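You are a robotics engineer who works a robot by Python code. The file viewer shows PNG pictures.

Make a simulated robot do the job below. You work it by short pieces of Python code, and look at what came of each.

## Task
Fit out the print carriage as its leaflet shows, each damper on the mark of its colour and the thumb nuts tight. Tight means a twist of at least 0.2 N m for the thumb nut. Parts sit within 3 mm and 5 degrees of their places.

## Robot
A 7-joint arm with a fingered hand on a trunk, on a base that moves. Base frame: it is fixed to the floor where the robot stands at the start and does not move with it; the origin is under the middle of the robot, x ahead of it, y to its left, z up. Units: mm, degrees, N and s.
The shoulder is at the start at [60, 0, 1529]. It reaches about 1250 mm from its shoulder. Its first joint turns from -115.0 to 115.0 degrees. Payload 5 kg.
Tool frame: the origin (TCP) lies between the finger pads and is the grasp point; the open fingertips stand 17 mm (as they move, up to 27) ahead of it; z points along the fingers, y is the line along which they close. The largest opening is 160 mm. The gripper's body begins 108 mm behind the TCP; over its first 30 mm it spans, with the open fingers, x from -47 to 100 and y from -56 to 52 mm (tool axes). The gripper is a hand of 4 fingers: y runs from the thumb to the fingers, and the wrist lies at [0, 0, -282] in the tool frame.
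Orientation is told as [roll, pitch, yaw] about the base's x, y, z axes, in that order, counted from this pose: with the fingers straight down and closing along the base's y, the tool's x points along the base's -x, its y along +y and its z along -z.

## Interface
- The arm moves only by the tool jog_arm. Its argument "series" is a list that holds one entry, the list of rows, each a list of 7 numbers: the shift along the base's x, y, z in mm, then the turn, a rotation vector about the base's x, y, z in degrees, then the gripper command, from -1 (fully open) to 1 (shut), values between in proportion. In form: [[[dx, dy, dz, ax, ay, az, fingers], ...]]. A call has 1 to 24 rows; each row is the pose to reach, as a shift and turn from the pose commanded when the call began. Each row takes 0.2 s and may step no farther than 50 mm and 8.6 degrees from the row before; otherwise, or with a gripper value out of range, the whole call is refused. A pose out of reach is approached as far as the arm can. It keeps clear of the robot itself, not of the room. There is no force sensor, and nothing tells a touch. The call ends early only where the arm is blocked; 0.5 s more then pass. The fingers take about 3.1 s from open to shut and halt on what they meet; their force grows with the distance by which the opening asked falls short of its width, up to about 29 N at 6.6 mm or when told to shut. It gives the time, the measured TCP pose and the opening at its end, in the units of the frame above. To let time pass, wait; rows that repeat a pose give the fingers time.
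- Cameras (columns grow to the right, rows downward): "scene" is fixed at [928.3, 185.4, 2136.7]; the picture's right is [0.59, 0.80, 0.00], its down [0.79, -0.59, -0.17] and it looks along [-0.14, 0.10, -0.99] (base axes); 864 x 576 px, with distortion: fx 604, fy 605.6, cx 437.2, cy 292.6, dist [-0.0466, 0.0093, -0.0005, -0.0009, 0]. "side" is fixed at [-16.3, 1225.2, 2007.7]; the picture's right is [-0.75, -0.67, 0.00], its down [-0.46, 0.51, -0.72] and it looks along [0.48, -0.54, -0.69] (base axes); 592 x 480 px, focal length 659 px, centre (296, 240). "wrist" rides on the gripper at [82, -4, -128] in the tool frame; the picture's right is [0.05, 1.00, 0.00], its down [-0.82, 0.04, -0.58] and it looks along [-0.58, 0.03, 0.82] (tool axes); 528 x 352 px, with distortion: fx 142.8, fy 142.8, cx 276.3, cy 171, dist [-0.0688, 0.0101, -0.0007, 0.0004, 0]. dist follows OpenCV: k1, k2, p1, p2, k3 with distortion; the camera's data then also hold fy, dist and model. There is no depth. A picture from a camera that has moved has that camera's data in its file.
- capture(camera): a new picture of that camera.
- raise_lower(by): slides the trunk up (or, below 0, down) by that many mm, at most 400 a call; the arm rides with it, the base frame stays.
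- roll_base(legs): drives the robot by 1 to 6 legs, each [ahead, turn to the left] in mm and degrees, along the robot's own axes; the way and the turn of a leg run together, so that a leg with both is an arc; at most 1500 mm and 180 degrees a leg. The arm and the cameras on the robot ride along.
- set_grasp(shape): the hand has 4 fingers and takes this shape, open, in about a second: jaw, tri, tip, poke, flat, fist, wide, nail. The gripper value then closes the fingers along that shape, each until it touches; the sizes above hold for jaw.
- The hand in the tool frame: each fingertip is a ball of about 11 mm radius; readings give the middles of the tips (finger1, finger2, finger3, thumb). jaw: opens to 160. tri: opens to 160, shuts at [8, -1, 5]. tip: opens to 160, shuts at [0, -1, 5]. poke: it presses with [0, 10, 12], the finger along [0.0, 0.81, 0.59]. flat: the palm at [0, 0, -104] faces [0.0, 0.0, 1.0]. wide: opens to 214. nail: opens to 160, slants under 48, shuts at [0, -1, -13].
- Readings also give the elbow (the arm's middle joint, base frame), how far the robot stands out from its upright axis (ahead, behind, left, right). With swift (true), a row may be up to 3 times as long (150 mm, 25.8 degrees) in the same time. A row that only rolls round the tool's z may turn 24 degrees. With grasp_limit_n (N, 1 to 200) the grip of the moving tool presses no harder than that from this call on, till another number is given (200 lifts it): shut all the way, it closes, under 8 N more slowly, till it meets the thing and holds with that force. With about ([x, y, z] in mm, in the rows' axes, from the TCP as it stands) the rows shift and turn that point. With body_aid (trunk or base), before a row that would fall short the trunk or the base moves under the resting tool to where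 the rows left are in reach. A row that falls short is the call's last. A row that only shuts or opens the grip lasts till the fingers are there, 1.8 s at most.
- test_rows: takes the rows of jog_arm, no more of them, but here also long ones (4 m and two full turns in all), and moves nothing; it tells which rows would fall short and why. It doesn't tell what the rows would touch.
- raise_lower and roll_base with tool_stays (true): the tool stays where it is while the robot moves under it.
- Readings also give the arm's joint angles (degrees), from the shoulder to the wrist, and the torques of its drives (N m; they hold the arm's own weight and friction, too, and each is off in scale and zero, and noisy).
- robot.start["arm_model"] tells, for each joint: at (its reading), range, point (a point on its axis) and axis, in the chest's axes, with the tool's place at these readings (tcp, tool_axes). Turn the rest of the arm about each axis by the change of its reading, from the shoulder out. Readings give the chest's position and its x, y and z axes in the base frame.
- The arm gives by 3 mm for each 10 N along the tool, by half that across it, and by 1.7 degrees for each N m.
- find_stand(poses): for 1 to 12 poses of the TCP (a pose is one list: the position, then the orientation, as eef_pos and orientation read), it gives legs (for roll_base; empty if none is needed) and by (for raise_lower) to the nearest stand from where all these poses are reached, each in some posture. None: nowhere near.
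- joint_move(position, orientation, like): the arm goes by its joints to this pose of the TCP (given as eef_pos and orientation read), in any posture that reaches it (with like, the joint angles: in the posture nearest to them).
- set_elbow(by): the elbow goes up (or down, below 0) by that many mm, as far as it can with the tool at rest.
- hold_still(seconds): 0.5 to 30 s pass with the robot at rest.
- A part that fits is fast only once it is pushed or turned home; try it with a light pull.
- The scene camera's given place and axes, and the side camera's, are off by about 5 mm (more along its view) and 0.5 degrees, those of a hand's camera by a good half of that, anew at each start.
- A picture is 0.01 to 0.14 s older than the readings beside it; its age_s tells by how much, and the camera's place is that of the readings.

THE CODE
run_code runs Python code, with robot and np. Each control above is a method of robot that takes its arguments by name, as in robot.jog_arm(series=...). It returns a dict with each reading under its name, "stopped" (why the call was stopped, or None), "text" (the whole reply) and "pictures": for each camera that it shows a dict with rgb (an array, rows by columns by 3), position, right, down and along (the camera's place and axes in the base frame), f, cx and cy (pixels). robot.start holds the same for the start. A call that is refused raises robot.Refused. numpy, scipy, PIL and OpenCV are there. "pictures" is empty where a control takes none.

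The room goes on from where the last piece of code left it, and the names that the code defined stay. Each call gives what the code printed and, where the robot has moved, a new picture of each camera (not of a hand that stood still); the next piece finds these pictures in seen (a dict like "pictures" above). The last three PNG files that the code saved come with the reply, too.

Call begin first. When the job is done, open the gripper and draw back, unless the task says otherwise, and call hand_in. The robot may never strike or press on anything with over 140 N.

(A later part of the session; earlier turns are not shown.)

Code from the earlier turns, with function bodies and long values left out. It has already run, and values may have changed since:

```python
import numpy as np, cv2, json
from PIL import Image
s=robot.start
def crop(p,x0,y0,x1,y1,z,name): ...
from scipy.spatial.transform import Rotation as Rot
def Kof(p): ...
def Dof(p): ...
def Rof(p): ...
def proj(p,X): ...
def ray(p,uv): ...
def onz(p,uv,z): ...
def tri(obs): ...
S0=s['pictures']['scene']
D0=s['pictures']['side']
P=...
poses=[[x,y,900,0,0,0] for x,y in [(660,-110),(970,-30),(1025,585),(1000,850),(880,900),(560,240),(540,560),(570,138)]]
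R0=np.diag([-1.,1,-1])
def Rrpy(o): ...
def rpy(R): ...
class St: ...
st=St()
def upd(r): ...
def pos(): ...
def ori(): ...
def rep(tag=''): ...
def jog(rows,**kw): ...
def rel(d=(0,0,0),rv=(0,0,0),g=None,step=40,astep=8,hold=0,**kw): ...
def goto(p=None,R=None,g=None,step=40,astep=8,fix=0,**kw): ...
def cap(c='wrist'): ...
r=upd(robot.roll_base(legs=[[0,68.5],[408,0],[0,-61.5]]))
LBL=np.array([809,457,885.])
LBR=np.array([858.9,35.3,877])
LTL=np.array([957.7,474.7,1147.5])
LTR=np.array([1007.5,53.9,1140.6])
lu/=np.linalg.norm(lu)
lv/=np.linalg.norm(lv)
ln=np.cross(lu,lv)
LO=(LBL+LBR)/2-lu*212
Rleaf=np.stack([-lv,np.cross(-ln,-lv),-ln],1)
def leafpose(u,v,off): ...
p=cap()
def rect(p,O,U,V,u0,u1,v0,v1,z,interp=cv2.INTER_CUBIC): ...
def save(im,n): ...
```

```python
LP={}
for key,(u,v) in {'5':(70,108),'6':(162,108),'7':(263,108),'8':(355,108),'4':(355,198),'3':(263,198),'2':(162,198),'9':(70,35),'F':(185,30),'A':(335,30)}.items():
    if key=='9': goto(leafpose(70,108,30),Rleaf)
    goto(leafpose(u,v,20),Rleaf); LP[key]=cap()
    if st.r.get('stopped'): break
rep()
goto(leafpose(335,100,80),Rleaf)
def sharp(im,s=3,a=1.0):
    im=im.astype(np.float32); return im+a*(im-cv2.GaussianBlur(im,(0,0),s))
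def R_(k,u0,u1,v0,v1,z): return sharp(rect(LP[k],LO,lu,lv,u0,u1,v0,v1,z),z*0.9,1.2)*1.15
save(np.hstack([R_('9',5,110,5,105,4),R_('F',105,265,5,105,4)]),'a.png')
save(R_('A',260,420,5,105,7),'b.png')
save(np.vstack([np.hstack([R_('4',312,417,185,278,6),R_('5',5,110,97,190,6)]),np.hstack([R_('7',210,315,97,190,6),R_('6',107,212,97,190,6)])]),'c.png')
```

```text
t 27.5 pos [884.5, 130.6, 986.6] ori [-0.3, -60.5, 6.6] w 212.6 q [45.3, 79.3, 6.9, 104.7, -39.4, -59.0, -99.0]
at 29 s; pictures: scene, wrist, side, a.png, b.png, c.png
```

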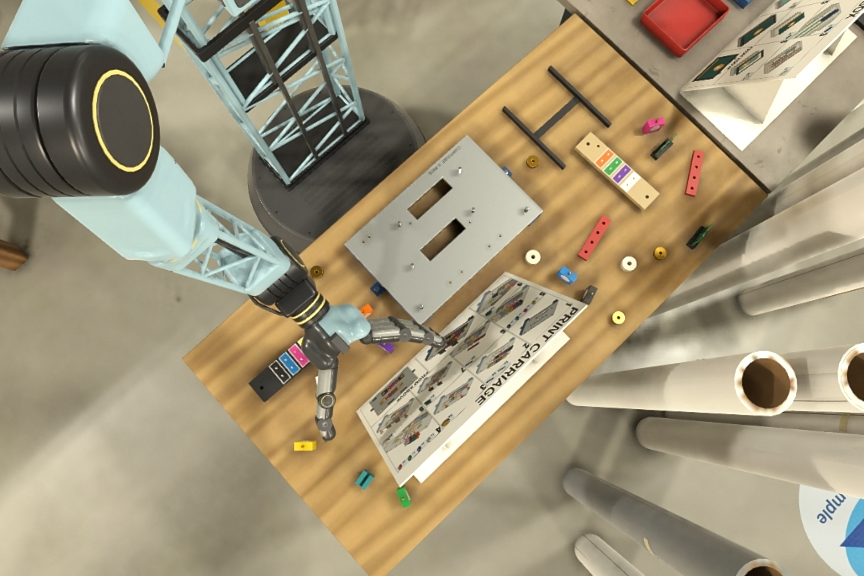

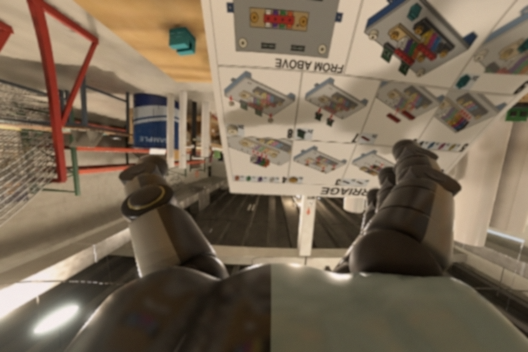

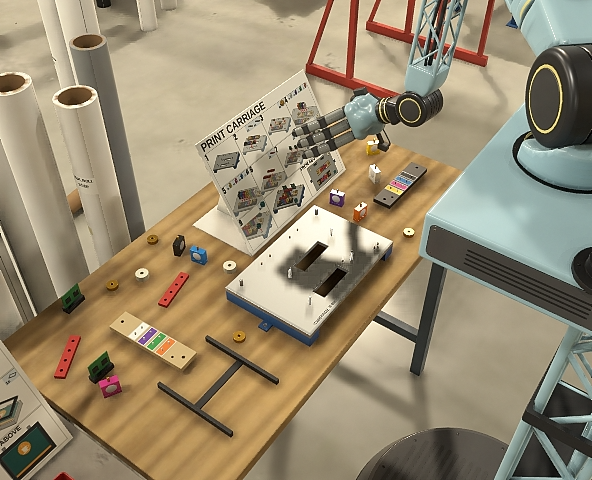

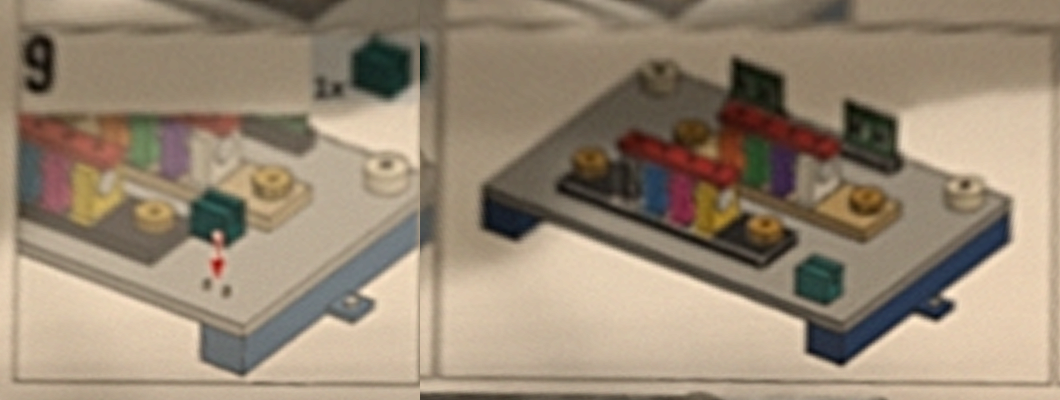

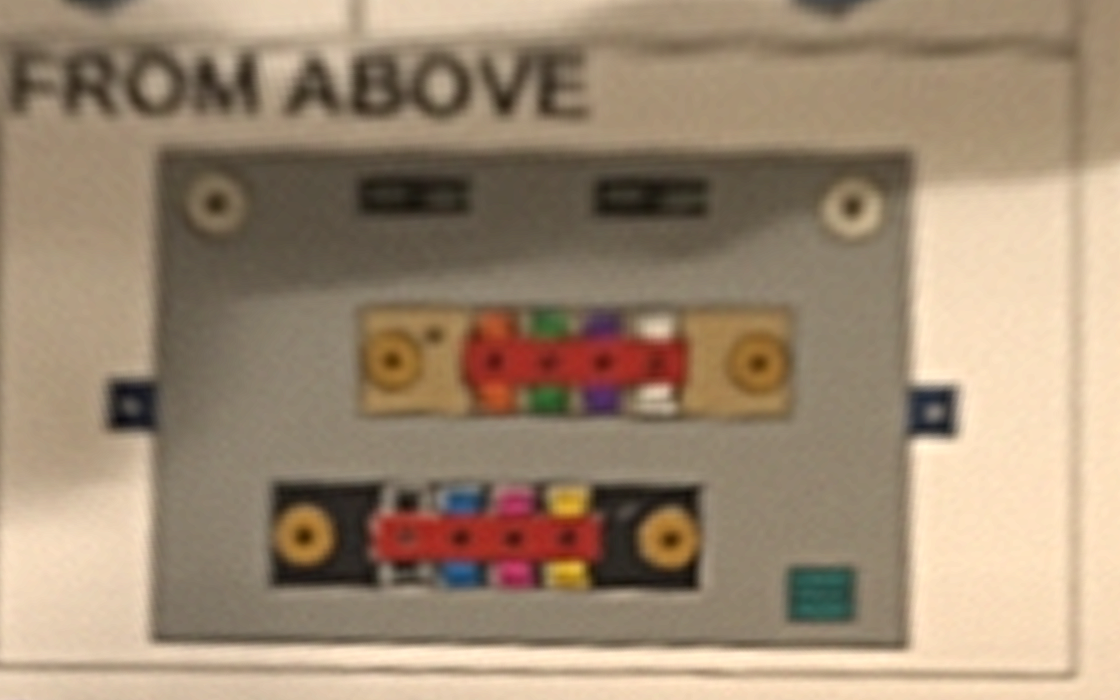

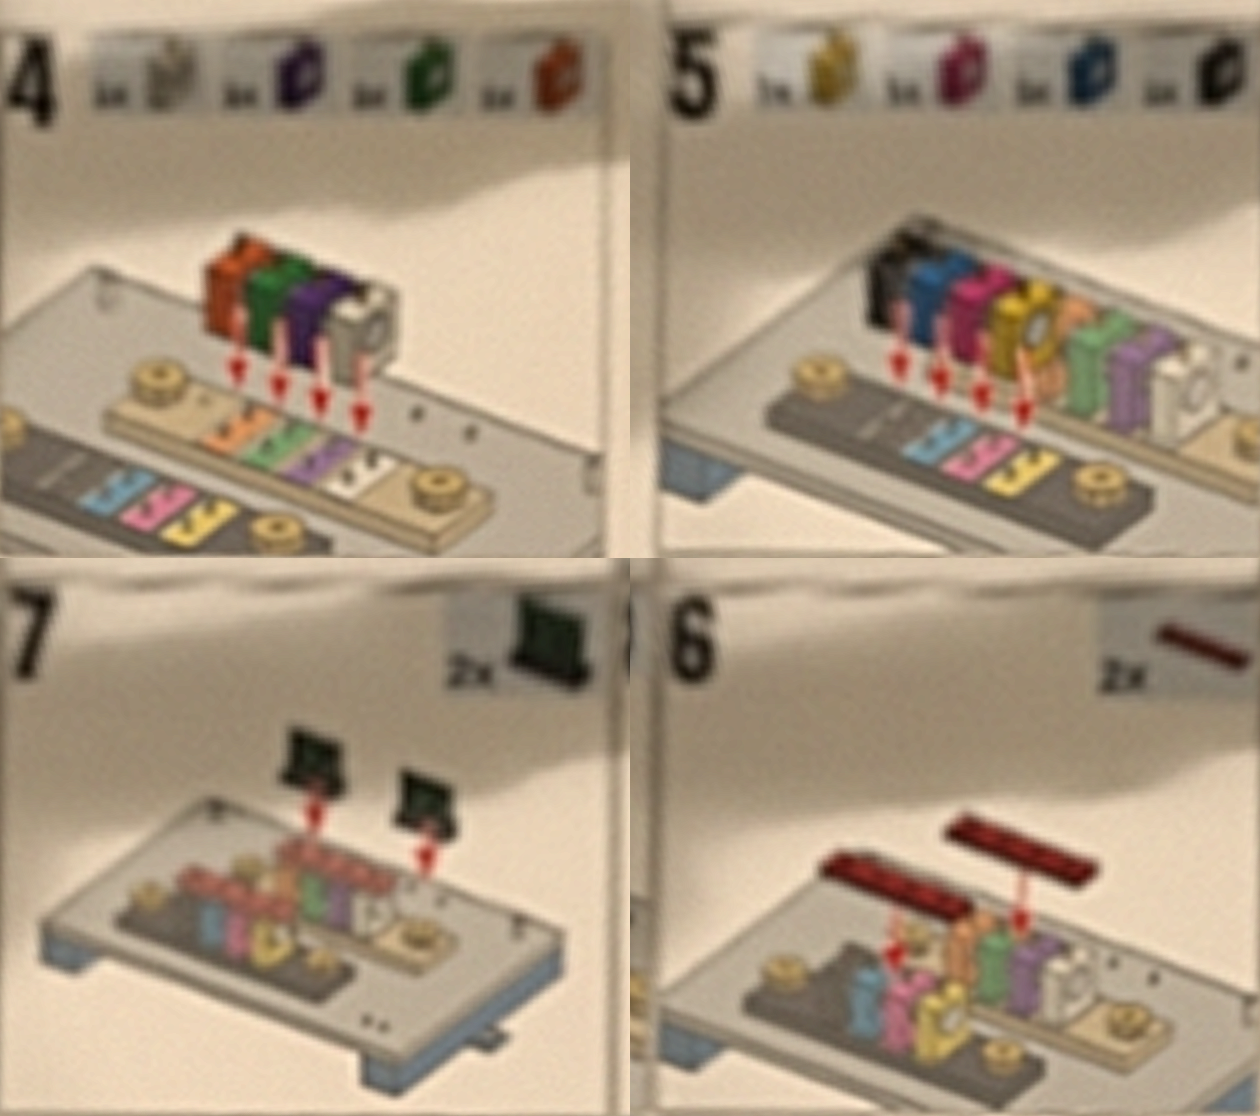

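```python
import pickle
goto((700,300,1120),[0,-30,6.7]); goto((640,400,1080),[0,0,6.7]); goto((620,420,1080),[0,0,-83]); rep()
TIPS={}; ims=[]
for sh in ['tip','nail','tri','jaw']:
    upd(robot.set_grasp(shape=sh)); TIPS[sh]=[]
    for g in [-1,0,0.3,0.5,0.65,0.8,1.0]:
        r=jog([[0,0,0,0,0,0,g]]*2)
        TIPS[sh].append((g,r['gripper_width'],r['fingertips']))
        print(sh,g,r['gripper_width'],r['fingertips'],r['t'])
        if g==0.5:
            a=cap('side'); b=cap('wrist')
            uv=proj(a,pos())[0].astype(int)
            ims.append(np.vstack([cv2.resize(a['rgb'][uv[1]-90:uv[1]+30,uv[0]-60:uv[0]+60],(360,360),interpolation=cv2.INTER_CUBIC),b['rgb'][40:300,100:460]]))
save(np.hstack(ims),'a.png')
```

```text
t 34.6 pos [621.7, 420.4, 1079.3] ori [0.2, 0.1, -83.1] w 212.6 q [8.6, 50.1, 8.5, 135.0, 52.4, -8.0, -55.8]
tip -1 159.3 [[29.7, 122.4, -12.6], [0.2, 89.9, 6.5], [-29.5, 122.8, -13.4], [-0.6, -91.3, 3.8]] 36.7
tip 0 79.8 [[29.7, 122.4, -12.6], [-0.1, 50.7, 6.4], [-29.5, 122.8, -13.4], [0.0, -53.3, 3.9]] 39.3
tip 0.3 55.2 [[29.4, 119.3, -11.1], [0.0, 38.3, 6.2], [-30.1, 118.9, -10.0], [-0.1, -40.2, 4.6]] 40.9
tip 0.5 40.8 [[30.3, 123.7, -13.8], [0.3, 29.8, 5.7], [-29.9, 124.5, -15.8], [-0.2, -33.2, 3.7]] 42.1
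tip 0.65 27.1 [[30.2, 124.5, -15.2], [-0.1, 23.6, 6.6], [-29.8, 122.3, -13.2], [-0.1, -26.7, 3.2]] 43.6
tip 0.8 14.8 [[29.6, 124.6, -13.9], [-0.2, 16.3, 5.8], [-29.9, 124.6, -14.2], [-0.2, -19.8, 4.9]] 45.0
tip 1.0 0.0 [[29.9, 114.1, -6.4], [0.0, 8.0, 5.2], [-30.5, 114.3, -6.4], [0.3, -9.6, 2.4]] 46.5
nail -1 159.8 [[30.4, 122.5, -13.1], [0.2, 90.0, 6.7], [-29.7, 125.4, -14.6], [0.3, -92.4, 4.9]] 48.0
nail 0 80.4 [[29.9, 125.4, -15.2], [0.0, 50.5, 6.3], [-30.3, 120.8, -11.3], [0.5, -53.4, 4.1]] 50.8
nail 0.3 53.1 [[30.3, 124.5, -14.3], [-1.0, 37.7, -6.5], [-29.8, 122.7, -13.8], [-0.2, -39.8, -8.3]] 52.5
nail 0.5 39.1 [[30.3, 124.5, -14.3], [-0.3, 30.1, -12.0], [-29.2, 124.8, -15.4], [0.0, -32.8, -13.0]] 53.9
nail 0.65 25.8 [[29.8, 123.0, -14.0], [-0.1, 24.2, -12.6], [-30.1, 124.0, -14.0], [-0.8, -26.4, -14.0]] 55.5
nail 0.8 14.9 [[29.6, 123.7, -14.0], [-0.1, 18.6, -12.4], [-30.2, 123.6, -12.8], [0.4, -21.0, -14.0]] 57.0
nail 1.0 0.0 [[30.2, 115.3, -7.2], [0.5, 5.8, -12.6], [-30.3, 118.3, -8.3], [-0.4, -11.0, -14.5]] 58.6
tri -1 159.8 [[30.3, 90.3, 6.6], [0.3, 89.9, 6.7], [-29.9, 122.4, -13.1], [-0.4, -92.7, 4.1]] 60.0
tri 0 80.1 [[29.5, 49.4, 5.5], [0.5, 49.7, 6.0], [-30.0, 116.6, -8.3], [-0.3, -53.0, 3.1]] 62.8
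tri 0.3 54.9 [[29.8, 37.8, 5.6], [-0.1, 38.1, 5.4], [-30.6, 124.6, -15.2], [-0.3, -39.8, 3.5]] 64.2
tri 0.5 40.3 [[29.7, 30.1, 5.7], [-0.4, 30.0, 6.4], [-30.6, 124.6, -15.2], [-0.2, -32.1, 4.1]] 65.5
tri 0.65 25.8 [[29.9, 24.2, 5.4], [0.3, 24.6, 5.6], [-30.6, 124.6, -15.2], [0.3, -25.9, 4.4]] 67.1
tri 0.8 14.1 [[30.1, 16.2, 5.9], [0.2, 16.9, 6.2], [-29.7, 125.0, -14.2], [-0.7, -16.4, 2.8]] 68.1
tri 1.0 0.2 [[30.2, -11.8, -2.5], [0.3, 10.9, 6.9], [-30.9, 113.1, -4.5], [0.0, -6.1, 1.7]] 69.6
jaw -1 159.8 [[30.5, 89.4, 5.6], [-0.2, 89.6, 6.5], [-30.4, 91.3, 5.9], [-0.7, -93.0, 3.7]] 71.1
jaw 0 80.2 [[29.6, 49.7, 5.5], [-0.2, 50.6, 6.1], [-30.0, 50.3, 6.1], [-0.7, -53.1, 3.9]] 73.5
jaw 0.3 56.2 [[29.3, 37.4, 5.9], [0.7, 37.5, 5.3], [-30.0, 38.4, 6.1], [0.0, -40.1, 4.1]] 75.2
jaw 0.5 41.1 [[30.5, 30.5, 6.1], [0.4, 30.8, 6.1], [-31.0, 30.7, 6.7], [-0.6, -31.5, 3.9]] 76.4
jaw 0.65 26.9 [[29.8, 24.1, 5.8], [-0.2, 24.5, 5.8], [-29.7, 23.8, 5.8], [-0.1, -24.4, 4.4]] 77.6
jaw 0.8 15.2 [[30.6, 18.3, 5.9], [0.4, 18.4, 5.9], [-30.0, 18.6, 5.7], [0.3, -19.4, 3.7]] 79.0
jaw 1.0 0.0 [[29.5, -4.7, 0.9], [0.2, 11.5, 6.6], [-29.8, -5.2, 0.8], [-0.5, -5.5, 2.2]] 80.5
at 81 s; pictures: scene, wrist, side, a.png
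```

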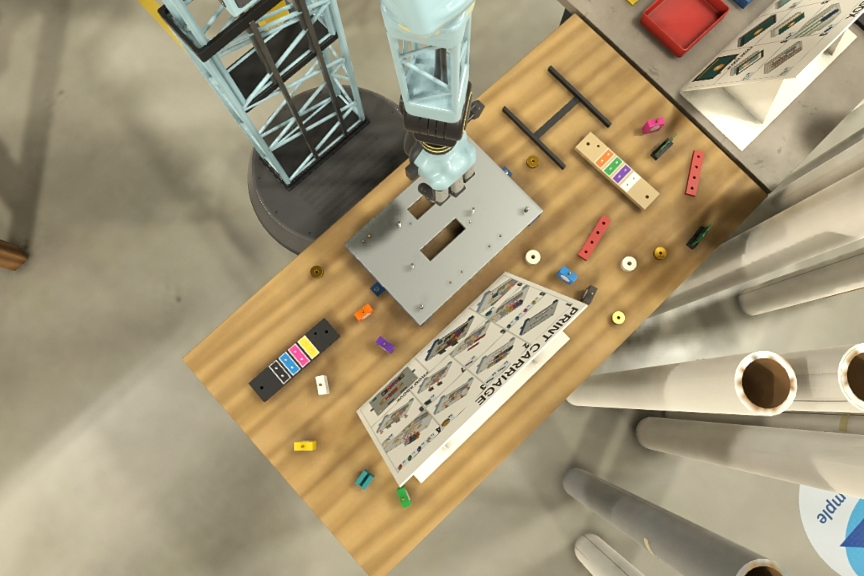

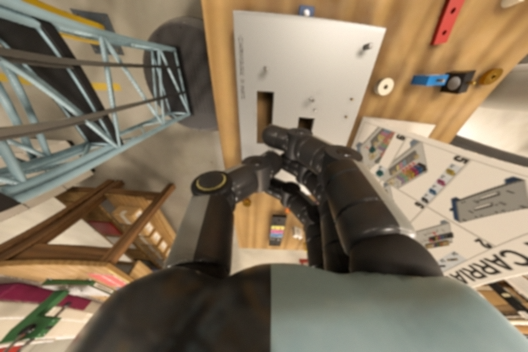

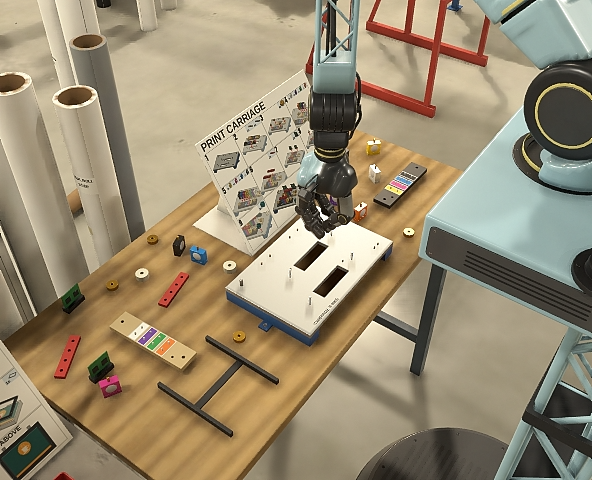

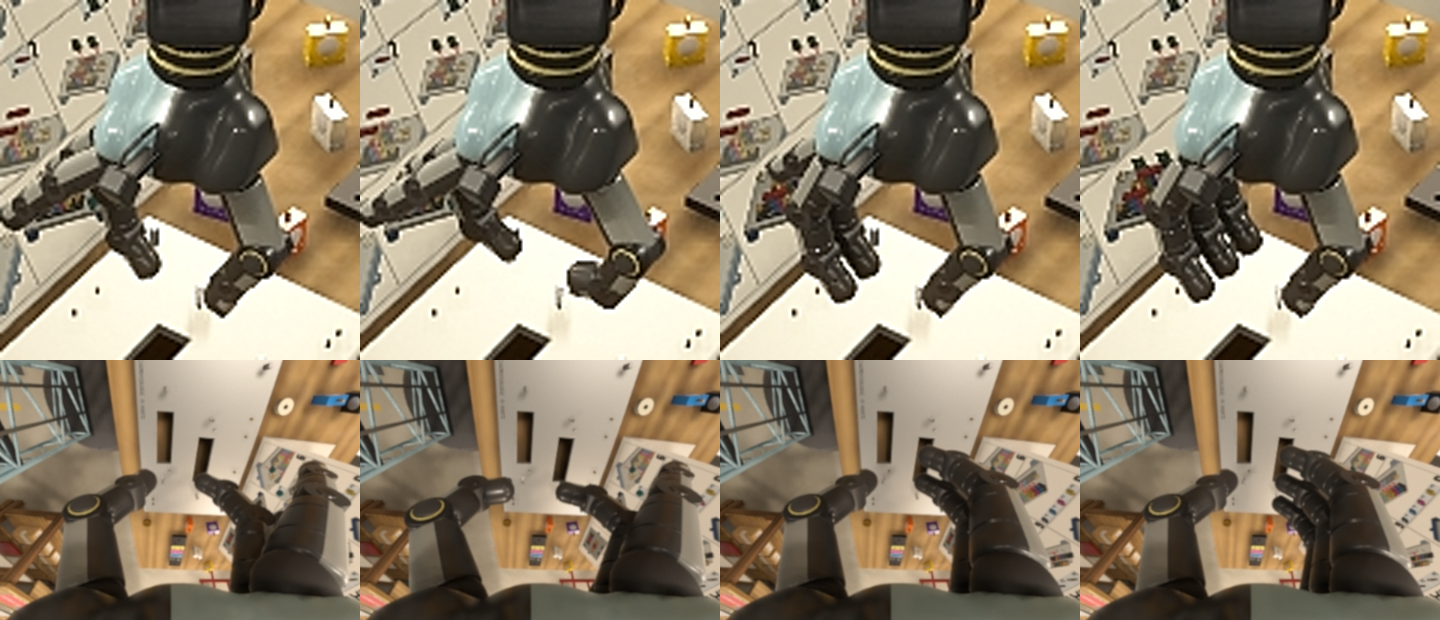

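```python
upd(robot.set_grasp(shape='wide')); st.g=-1
for i in range(4):
    r=jog([[0,0,0,0,0,0,-1]]); print(r['eef_pos'],r['orientation'],r['joint torques'])
for i in range(6):
    r=jog([[0,0,0.5*(-1)**i,0,0,0,-1]]); print(r['eef_pos'],r['orientation'],r['joint torques'])
CAL=[]
for (x,y,z,yaw) in [(640,400,1000,-83),(650,300,990,-83),(660,200,990,-83),(690,280,1000,-128),(640,400,990,-173),(600,480,990,-173),(620,500,990,-128),(650,480,990,-83),(700,480,990,-38),(700,400,990,7),(720,300,990,7),(700,380,1060,7),(690,500,990,7),(690,520,1000,50)]:
    goto((x,y,z),[0,0,yaw],astep=8); p=cap(); CAL.append(p); print(p['tcp'],p['r']['orientation'],p['r']['joint angles'],p['age_s'])
    if st.r.get('stopped'): break
save(np.vstack([np.hstack([CAL[i]['rgb'][:270] for i in r]) for r in [(0,1,2),(3,4,5),(6,7,8),(9,10,12)]]),'a.png')
```

```text
[621.2, 420.2, 1079.2] [0.1, 0.2, -82.9] [-1.96, -35.09, 1.82, -1.14, -0.02, -0.47, 0.26]
[621.2, 420.2, 1079.2] [0.1, 0.2, -82.9] [-1.91, -35.1, 2.97, -1.0, 0.03, -0.49, 0.24]
[621.2, 420.2, 1079.2] [0.1, 0.2, -82.9] [-1.37, -35.13, 2.33, -0.56, 0.02, -0.47, 0.38]
[621.2, 420.2, 1079.2] [0.1, 0.2, -82.9] [-1.01, -35.19, 2.1, -0.31, 0.04, -0.55, 0.23]
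[621.2, 420.2, 1079.2] [0.1, 0.2, -82.9] [-1.6, -35.24, 2.1, -1.13, 0.08, -0.5, 0.36]
[621.2, 420.2, 1079.2] [0.1, 0.2, -82.9] [-1.42, -34.92, 2.47, -1.36, -0.06, -0.51, 0.19]
[621.2, 420.2, 1079.2] [0.1, 0.2, -82.9] [-1.57, -35.26, 2.45, -0.73, 0.1, -0.39, 0.41]
[621.2, 420.2, 1079.2] [0.1, 0.2, -82.9] [-1.31, -35.3, 2.44, -0.56, 0.11, -0.49, 0.28]
[621.2, 420.2, 1079.2] [0.1, 0.2, -82.9] [-1.05, -35.19, 2.84, -1.13, 0.0, -0.45, 0.25]
[621.2, 420.2, 1079.2] [0.1, 0.2, -82.9] [-1.57, -35.53, 2.76, -0.79, 0.08, -0.55, 0.3]
[640.3 399.9 996.9] [-0.2, 0.2, -83.0] [13.3, 61.2, 9.9, 127.5, 46.6, -11.8, -55.3] 0.03
[647.8 299.4 992.5] [0.3, -0.1, -83.0] [22.6, 61.3, 6.4, 125.7, 38.4, -8.9, -58.4] 0.026
[660.2 200.7 989.4] [-0.2, -0.4, -83.0] [28.4, 61.6, 1.1, 120.6, 32.5, -2.5, -61.2] 0.021
[ 691.1  278.7 1001.1] [0.2, 0.2, -128.4] [19.5, 60.2, 1.8, 120.6, 58.9, -1.7, -32.9] 0.047
[639.1 402.1 990.1] [-0.2, 0.3, -172.9] [32.0, 68.2, 28.6, 127.4, 65.2, -29.0, 6.3] 0.04
[601.8 477.9 988.2] [-0.1, -0.3, -172.8] [27.0, 72.0, 33.6, 129.9, 63.2, -36.1, 15.9] 0.034
[618.2 502.2 991.1] [0.0, 0.1, -127.8] [13.8, 66.0, 24.1, 127.7, 63.2, -24.8, -20.3] 0.044
[650.7 480.8 990.5] [-0.2, 0.0, -83.2] [2.9, 62.1, 10.0, 124.4, 56.5, -10.8, -54.7] 0.037
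[700.3 478.3 989. ] [0.2, 0.1, -37.8] [-4.8, 61.7, 0.4, 118.4, 34.9, -0.1, -75.8] 0.029
[699.2 399.9 990.1] [0.1, 0.2, 7.1] [3.9, 61.4, 0.3, 119.8, 5.7, -1.0, -100.5] 0.039
[720.6 299.1 991.9] [0.1, -0.5, 6.6] [15.5, 61.5, 0.3, 116.7, -1.4, 1.3, -104.3] 0.035
[ 698.7  378.5 1058.5] [-0.4, -0.2, 6.8] [5.3, 52.9, -0.5, 124.3, 1.8, 2.5, -98.1] 0.03
[690.8 503.  988.1] [0.2, 0.4, 7.1] [-8.0, 61.8, 0.2, 118.5, 6.6, 0.1, -89.5] 0.041
[ 690.9  520.5 1002.1] [0.1, 0.0, 50.4] [-9.9, 60.2, 0.3, 119.1, -15.6, 0.8, -108.5] 0.034
at 107 s; pictures: scene, wrist, side, a.png
```

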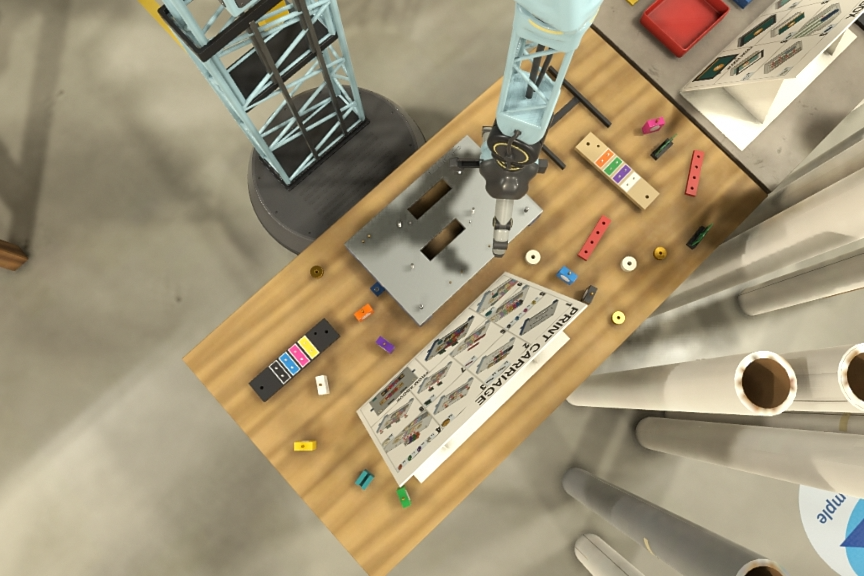

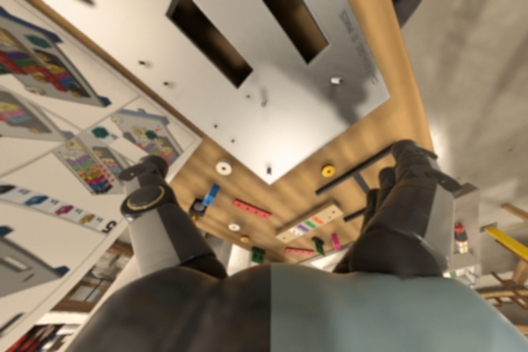

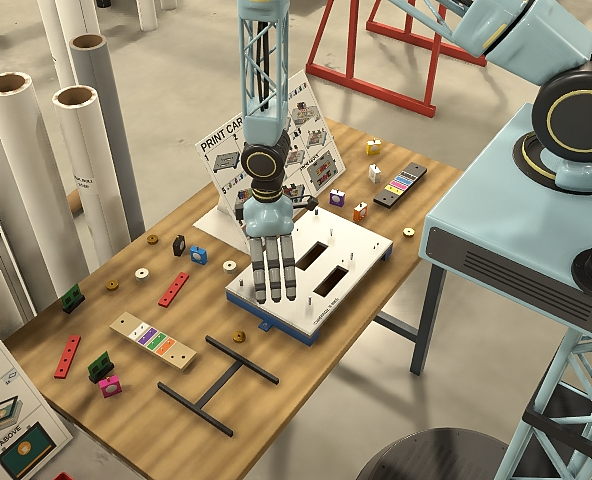

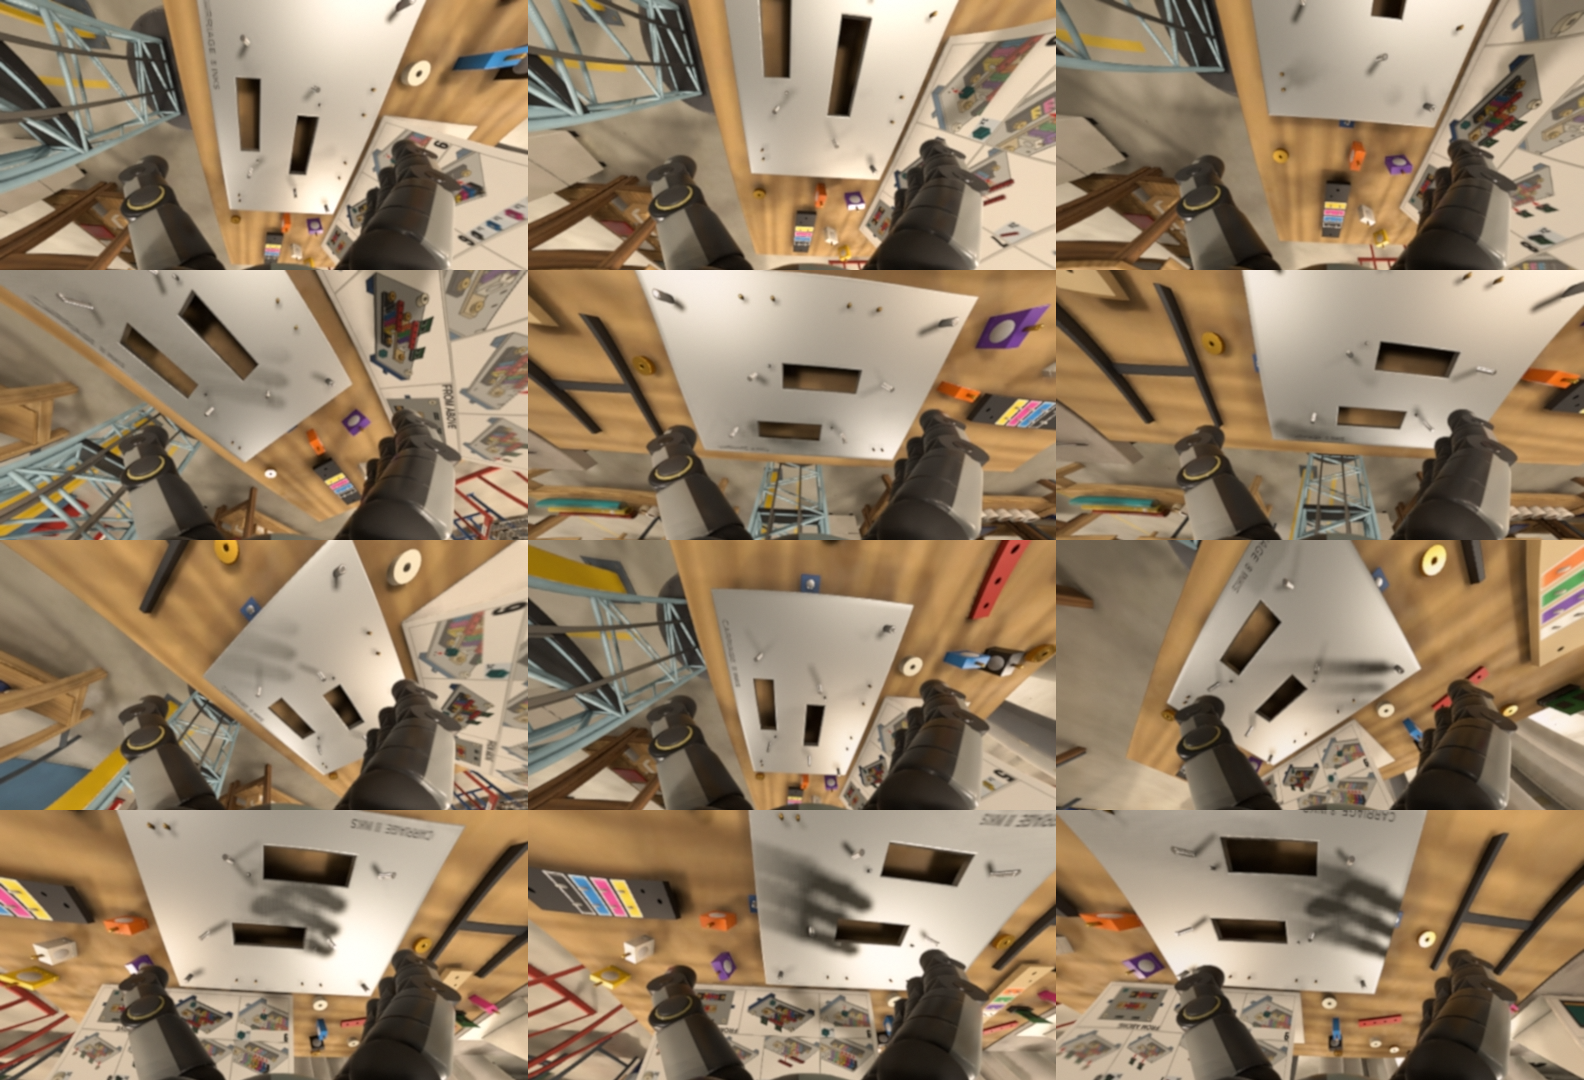

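```python
tg=[(640,400,1000,-83),(650,300,990,-83),(660,200,990,-83),(690,280,1000,-128),(640,400,990,-173),(600,480,990,-173),(620,500,990,-128),(650,480,990,-83),(700,480,990,-38),(700,400,990,7),(720,300,990,7),(700,380,1060,7),(690,500,990,7),(690,520,1000,50)]
pp=np.array([621.2,420.2,1079.2]); pR=Rrpy([0.1,0.2,-82.9]); cp=pp.copy(); cR=pR.copy(); res=[]
for t,p in zip(tg,CAL):
    cp=cp+np.array(t[:3])-pp; cR=Rrpy([0,0,t[3]])@pR.T@cR
    p['cp']=cp.copy(); p['cR']=cR.copy(); pp=p['tcp']; pR=p['R']
    res.append(np.r_[pp-cp,Rot.from_matrix(cR.T@pR).as_rotvec(degrees=True)])
res=np.array(res); np.set_printoptions(precision=2); print(res); print(res.mean(0),res.std(0))
m=res.mean(0); dR=Rot.from_rotvec(m[3:],degrees=True).as_matrix()
for p in CAL: p['cp']=p['cp']+m[:3]; p['cR']=p['cR']@dR
st.cp=CAL[-1]['cp'].copy(); st.cR=CAL[-1]['cR'].copy()
for p in CAL[:5]: print(p['R'].T@(p['position']-p['tcp']), (Rof(p)@p['R']*100).ravel())
print(st.r['text'])
```

```text
[[ 0.3 -0.1 -3.1  0.2  0.2 -0. ]
 [-1.9 -0.7 -0.6 -0.1  0.1 -0. ]
 [-1.7 -0.  -1.2  0.1 -0.3  0. ]
 [-0.6 -1.3 -0.1 -0.1 -0.1  0.4]
 [-1.5  0.8  0.   0.1  0.2  0.3]
 [ 0.3 -1.3 -1.8  0.2 -0.1  0.1]
 [-1.5  0.9 -0.7  0.2 -0.  -0.1]
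 [-0.8  1.7 -0.2  0.4 -0.   0.1]
 [-0.5  0.  -1.2  0.2  0.1 -0.1]
 [-1.3 -0.1 -1.1  0.1  0.3 -0.2]
 [-0.7 -1.   0.8  0.  -0.2  0.2]
 [-2.  -2.5 -0.7  0.4 -0.4  0.4]
 [-1.2  0.5 -2.6  0.2  0.   0.3]
 [-0.3  1.  -0.5  0.1  0.  -0.1]]
[-0.96 -0.15 -0.93  0.14 -0.01  0.09] [0.72 1.08 1.   0.14 0.19 0.19]
[  82.19   -4.82 -128.2 ] [  5.44  99.85   0.05 -81.6    4.47 -57.63 -57.54   3.1   81.73]
[  81.25   -2.33 -126.96] [  5.28  99.86   0.23 -81.6    4.45 -57.63 -57.56   2.85  81.72]
[  82.3    -3.43 -126.37] [  5.29  99.86   0.15 -81.58   4.41 -57.67 -57.59   2.92  81.7 ]
[  81.46   -4.56 -127.23] [  5.31  99.86   0.12 -81.48   4.4  -57.81 -57.73   2.98  81.6 ]
[  83.05   -3.28 -127.26] [  5.16  99.87  -0.17 -81.56   4.12 -57.72 -57.64   3.11  81.66]
t: 106.8
eef_pos: [690.9, 520.5, 1002.1]
orientation: [0.1, 0.0, 50.4]
gripper_width: 213.8
shape: wide
fingertips: [[29.2, 118.6, -11.1], [-0.1, 119.0, -12.2], [-30.4, 118.1, -10.0], [0.0, -118.9, -15.5]]
joint angles: [-9.9, 60.2, 0.3, 119.1, -15.6, 0.8, -108.5]
joint torques: [-1.82, -39.94, 1.11, -1.98, 0.13, -0.48, 0.34]
elbow: [645.2, 503.0, 1744.8]
joints allow a turn about the tool's z of: [360.0, -210.0]
trunk travel left (down, up): [-888.0, 102.0]
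robot x, y, heading: [147.8, 370.2, 6.3]
stands out: [659.0, 310.0, 350.0, 350.0]
chest position: [148.4, 371.3, 1532.9]
chest axes: [[0.994, 0.109, -0.0001], [-0.109, 0.994, 0.0001], [0.0001, -0.0001, 1.0]]
at 107 s; pictures: none, as the robot has not moved
```

```python
HE_p=np.mean([p['R'].T@(p['position']-p['tcp']) for p in CAL],0); HE_R=np.mean([Rof(p)@p['R'] for p in CAL],0); u_,_,v_=np.linalg.svd(HE_R); HE_R=u_@v_
HE_p0=HE_p.copy(); HE_R0=HE_R.copy(); print(HE_p,HE_R*100)
def setcam(p,pos_,R): 
    q=dict(p); q['position']=np.array(pos_); q['right'],q['down'],q['along']=R; return q
def wcam(p): return setcam(p,p['cp']+p['cR']@HE_p,HE_R@p['cR'].T)
def Rz(a): return Rot.from_euler('z',a,degrees=True).as_matrix()
CO=np.array([660,403.8,918.5]); CY=7.0
def crect(p,z,h=0,box=(-190,190,-130,130)):
    R=Rz(CY); return rect(p,CO+[0,0,h],-R[:,1],R[:,0],*box,z)
save(crect(S0,4),'a.png')
save(np.vstack([np.hstack([crect(wcam(CAL[i]),2) for i in r]) for r in [(0,1),(4,9)]]),'b.png')
```

```text
[  81.66   -3.98 -127.47] [[  5.27  99.86   0.03]
 [-81.53   4.32 -57.75]
 [-57.67   3.02  81.64]]
at 107 s; pictures: a.png, b.png
```

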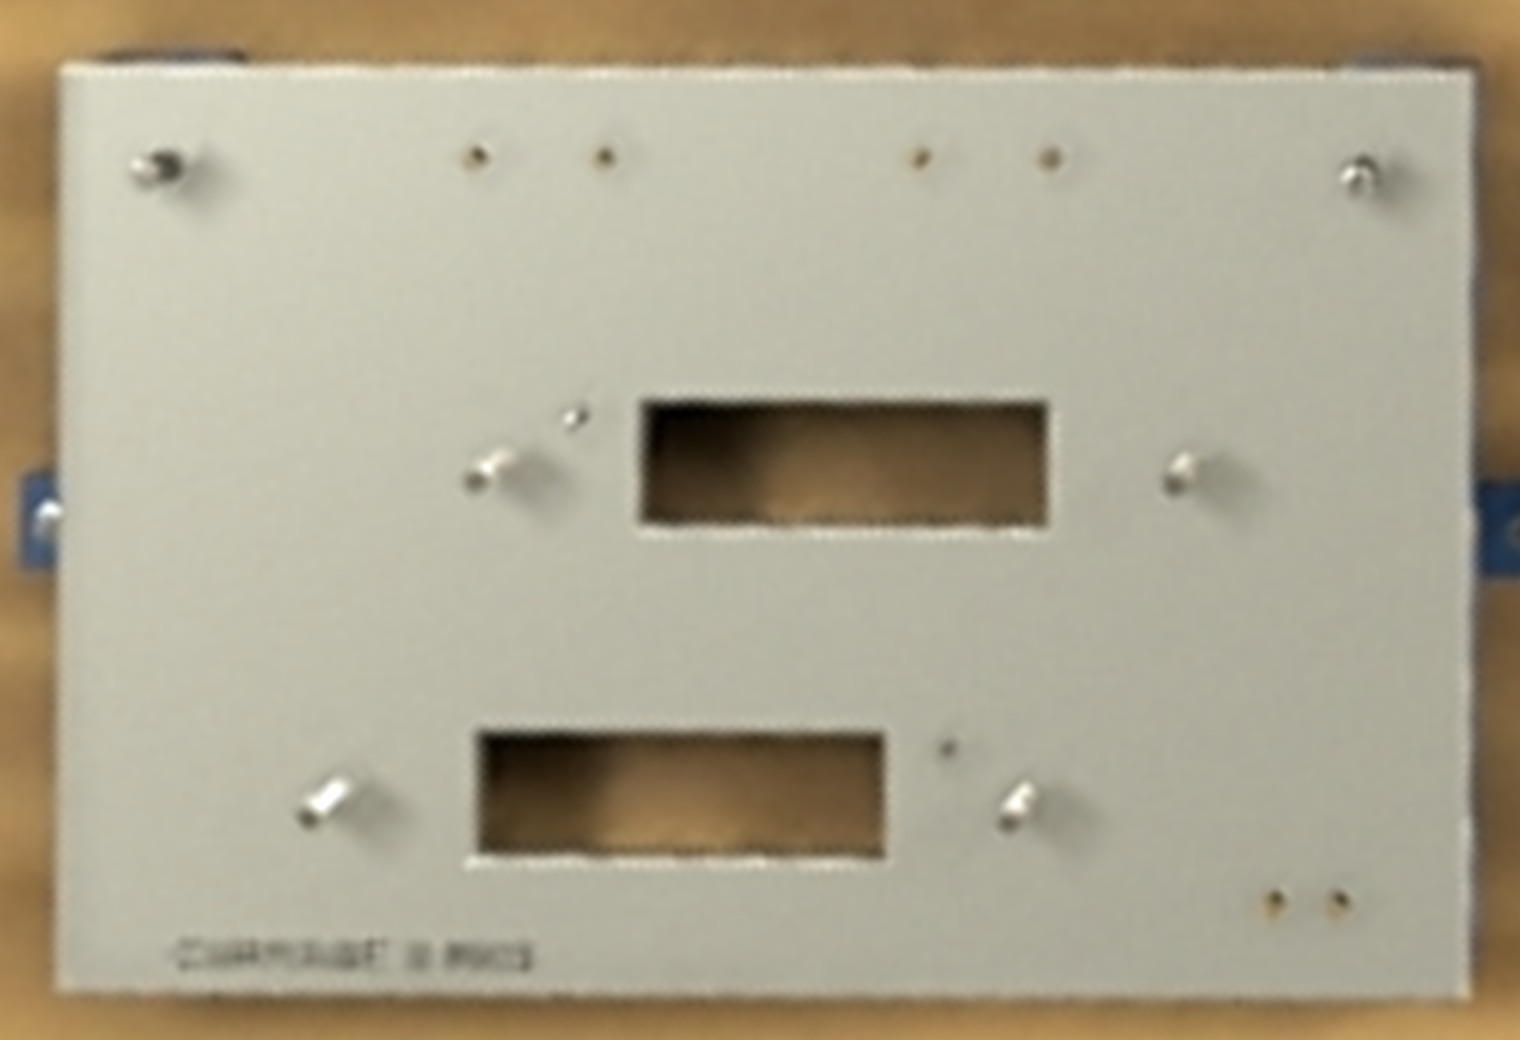

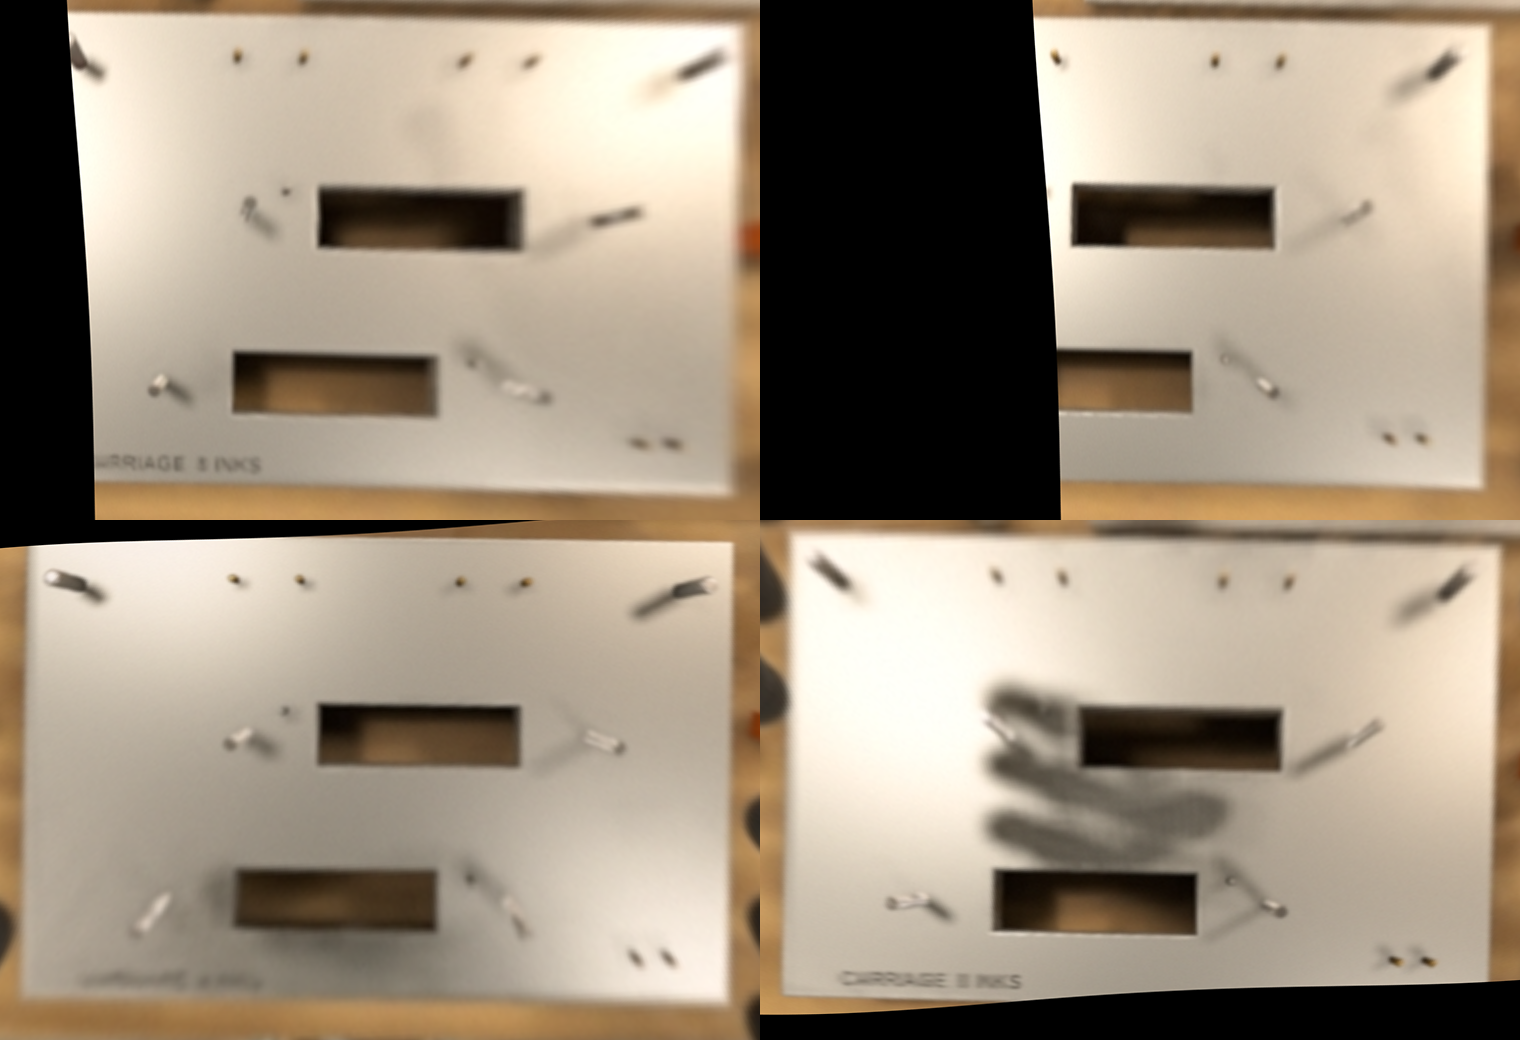

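```python
st.res=[]
def jog(rows,**kw):
    rows=[[float(x) for x in r] for r in rows]
    r=robot.jog_arm(series=[rows],**kw); st.g=rows[-1][6]; upd(r)
    l=np.array(rows[-1]); Rr=Rot.from_rotvec(l[3:6],degrees=True).as_matrix()
    ab=np.array(kw.get('about',[0,0,0]),float)
    st.cp=st.cp+l[:3]+ab-Rr@ab; st.cR=Rr@st.cR
    st.err=np.r_[pos()-st.cp,Rot.from_matrix(ori()@st.cR.T).as_rotvec(degrees=True)]
    st.res.append(np.r_[st.err,st.cp,rpy(st.cR)])
    if r.get('stopped'): print('  err after stop',st.err)
    return r
def goto(p=None,R=None,g=None,step=40,astep=8,**kw):
    p=st.cp if p is None else np.array(p,float); R=st.cR if R is None else R
    if np.ndim(R)==0: R=Rrpy([0,0,R])
    elif np.shape(R)==(3,): R=Rrpy(R)
    r=rel(p-st.cp,Rot.from_matrix(R@st.cR.T).as_rotvec(degrees=True),g,step,astep,**kw)
    if r.get('stopped'): raise RuntimeError('stopped: '+str(r['stopped']))
    return r
def cap(c='wrist'):
    r=robot.capture(camera=c); p=r['pictures'][c]
    if 'eef_pos' in r: st.r=r
    p['tcp']=pos(); p['R']=ori(); p['cp']=st.cp.copy(); p['cR']=st.cR.copy(); p['r']={k:v for k,v in st.r.items() if k not in('pictures','text')}
    return p
def rep(tag=''):
    r=st.r; print(tag,'t',r['t'],'cmd',st.cp,rpy(st.cR),'err',np.r_[pos()-st.cp,Rot.from_matrix(ori()@st.cR.T).as_rotvec(degrees=True)],'w',r['gripper_width'],'q',r['joint angles'])
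SUR=[]
for (x,y,z,yaw) in [(690,660,965,7),(800,650,965,7),(900,690,970,7),(980,720,970,7),(920,820,970,7),(800,820,970,7),(700,830,970,7),(760,800,970,-40),(790,830,970,-83),(780,730,965,-83),(900,780,970,-83),(920,640,965,-83),(780,600,975,-83),(700,620,975,-128),(650,400,1000,-83),(660,100,975,-83),(700,-60,965,-83),(780,-100,965,-40),(740,0,965,7),(700,120,970,7)]:
    goto((x,y,z),yaw); SUR.append(cap())
print(np.array(st.res)[:,:6].mean(0),np.array(st.res)[:,:6].std(0)); rep()
save(np.vstack([np.hstack([SUR[i]['rgb'][:230] for i in r]) for r in [(0,1,2),(3,4,5),(6,8,9),(10,11,12),(16,17,18)]]),'a.png')
```

```text
[-0.01 -0.29  0.13 -0.06  0.07 -0.04] [0.74 0.92 1.13 0.14 0.12 0.18]
 t 137.3 cmd [700. 120. 970.] [0. 0. 7.] err [ 0.1  -1.6  -0.2  -0.29 -0.14 -0.3 ] w 213.8 q [35.2, 65.3, 1.6, 109.8, -19.6, 5.0, -105.4]
at 137 s; pictures: scene, wrist, side, a.png
```

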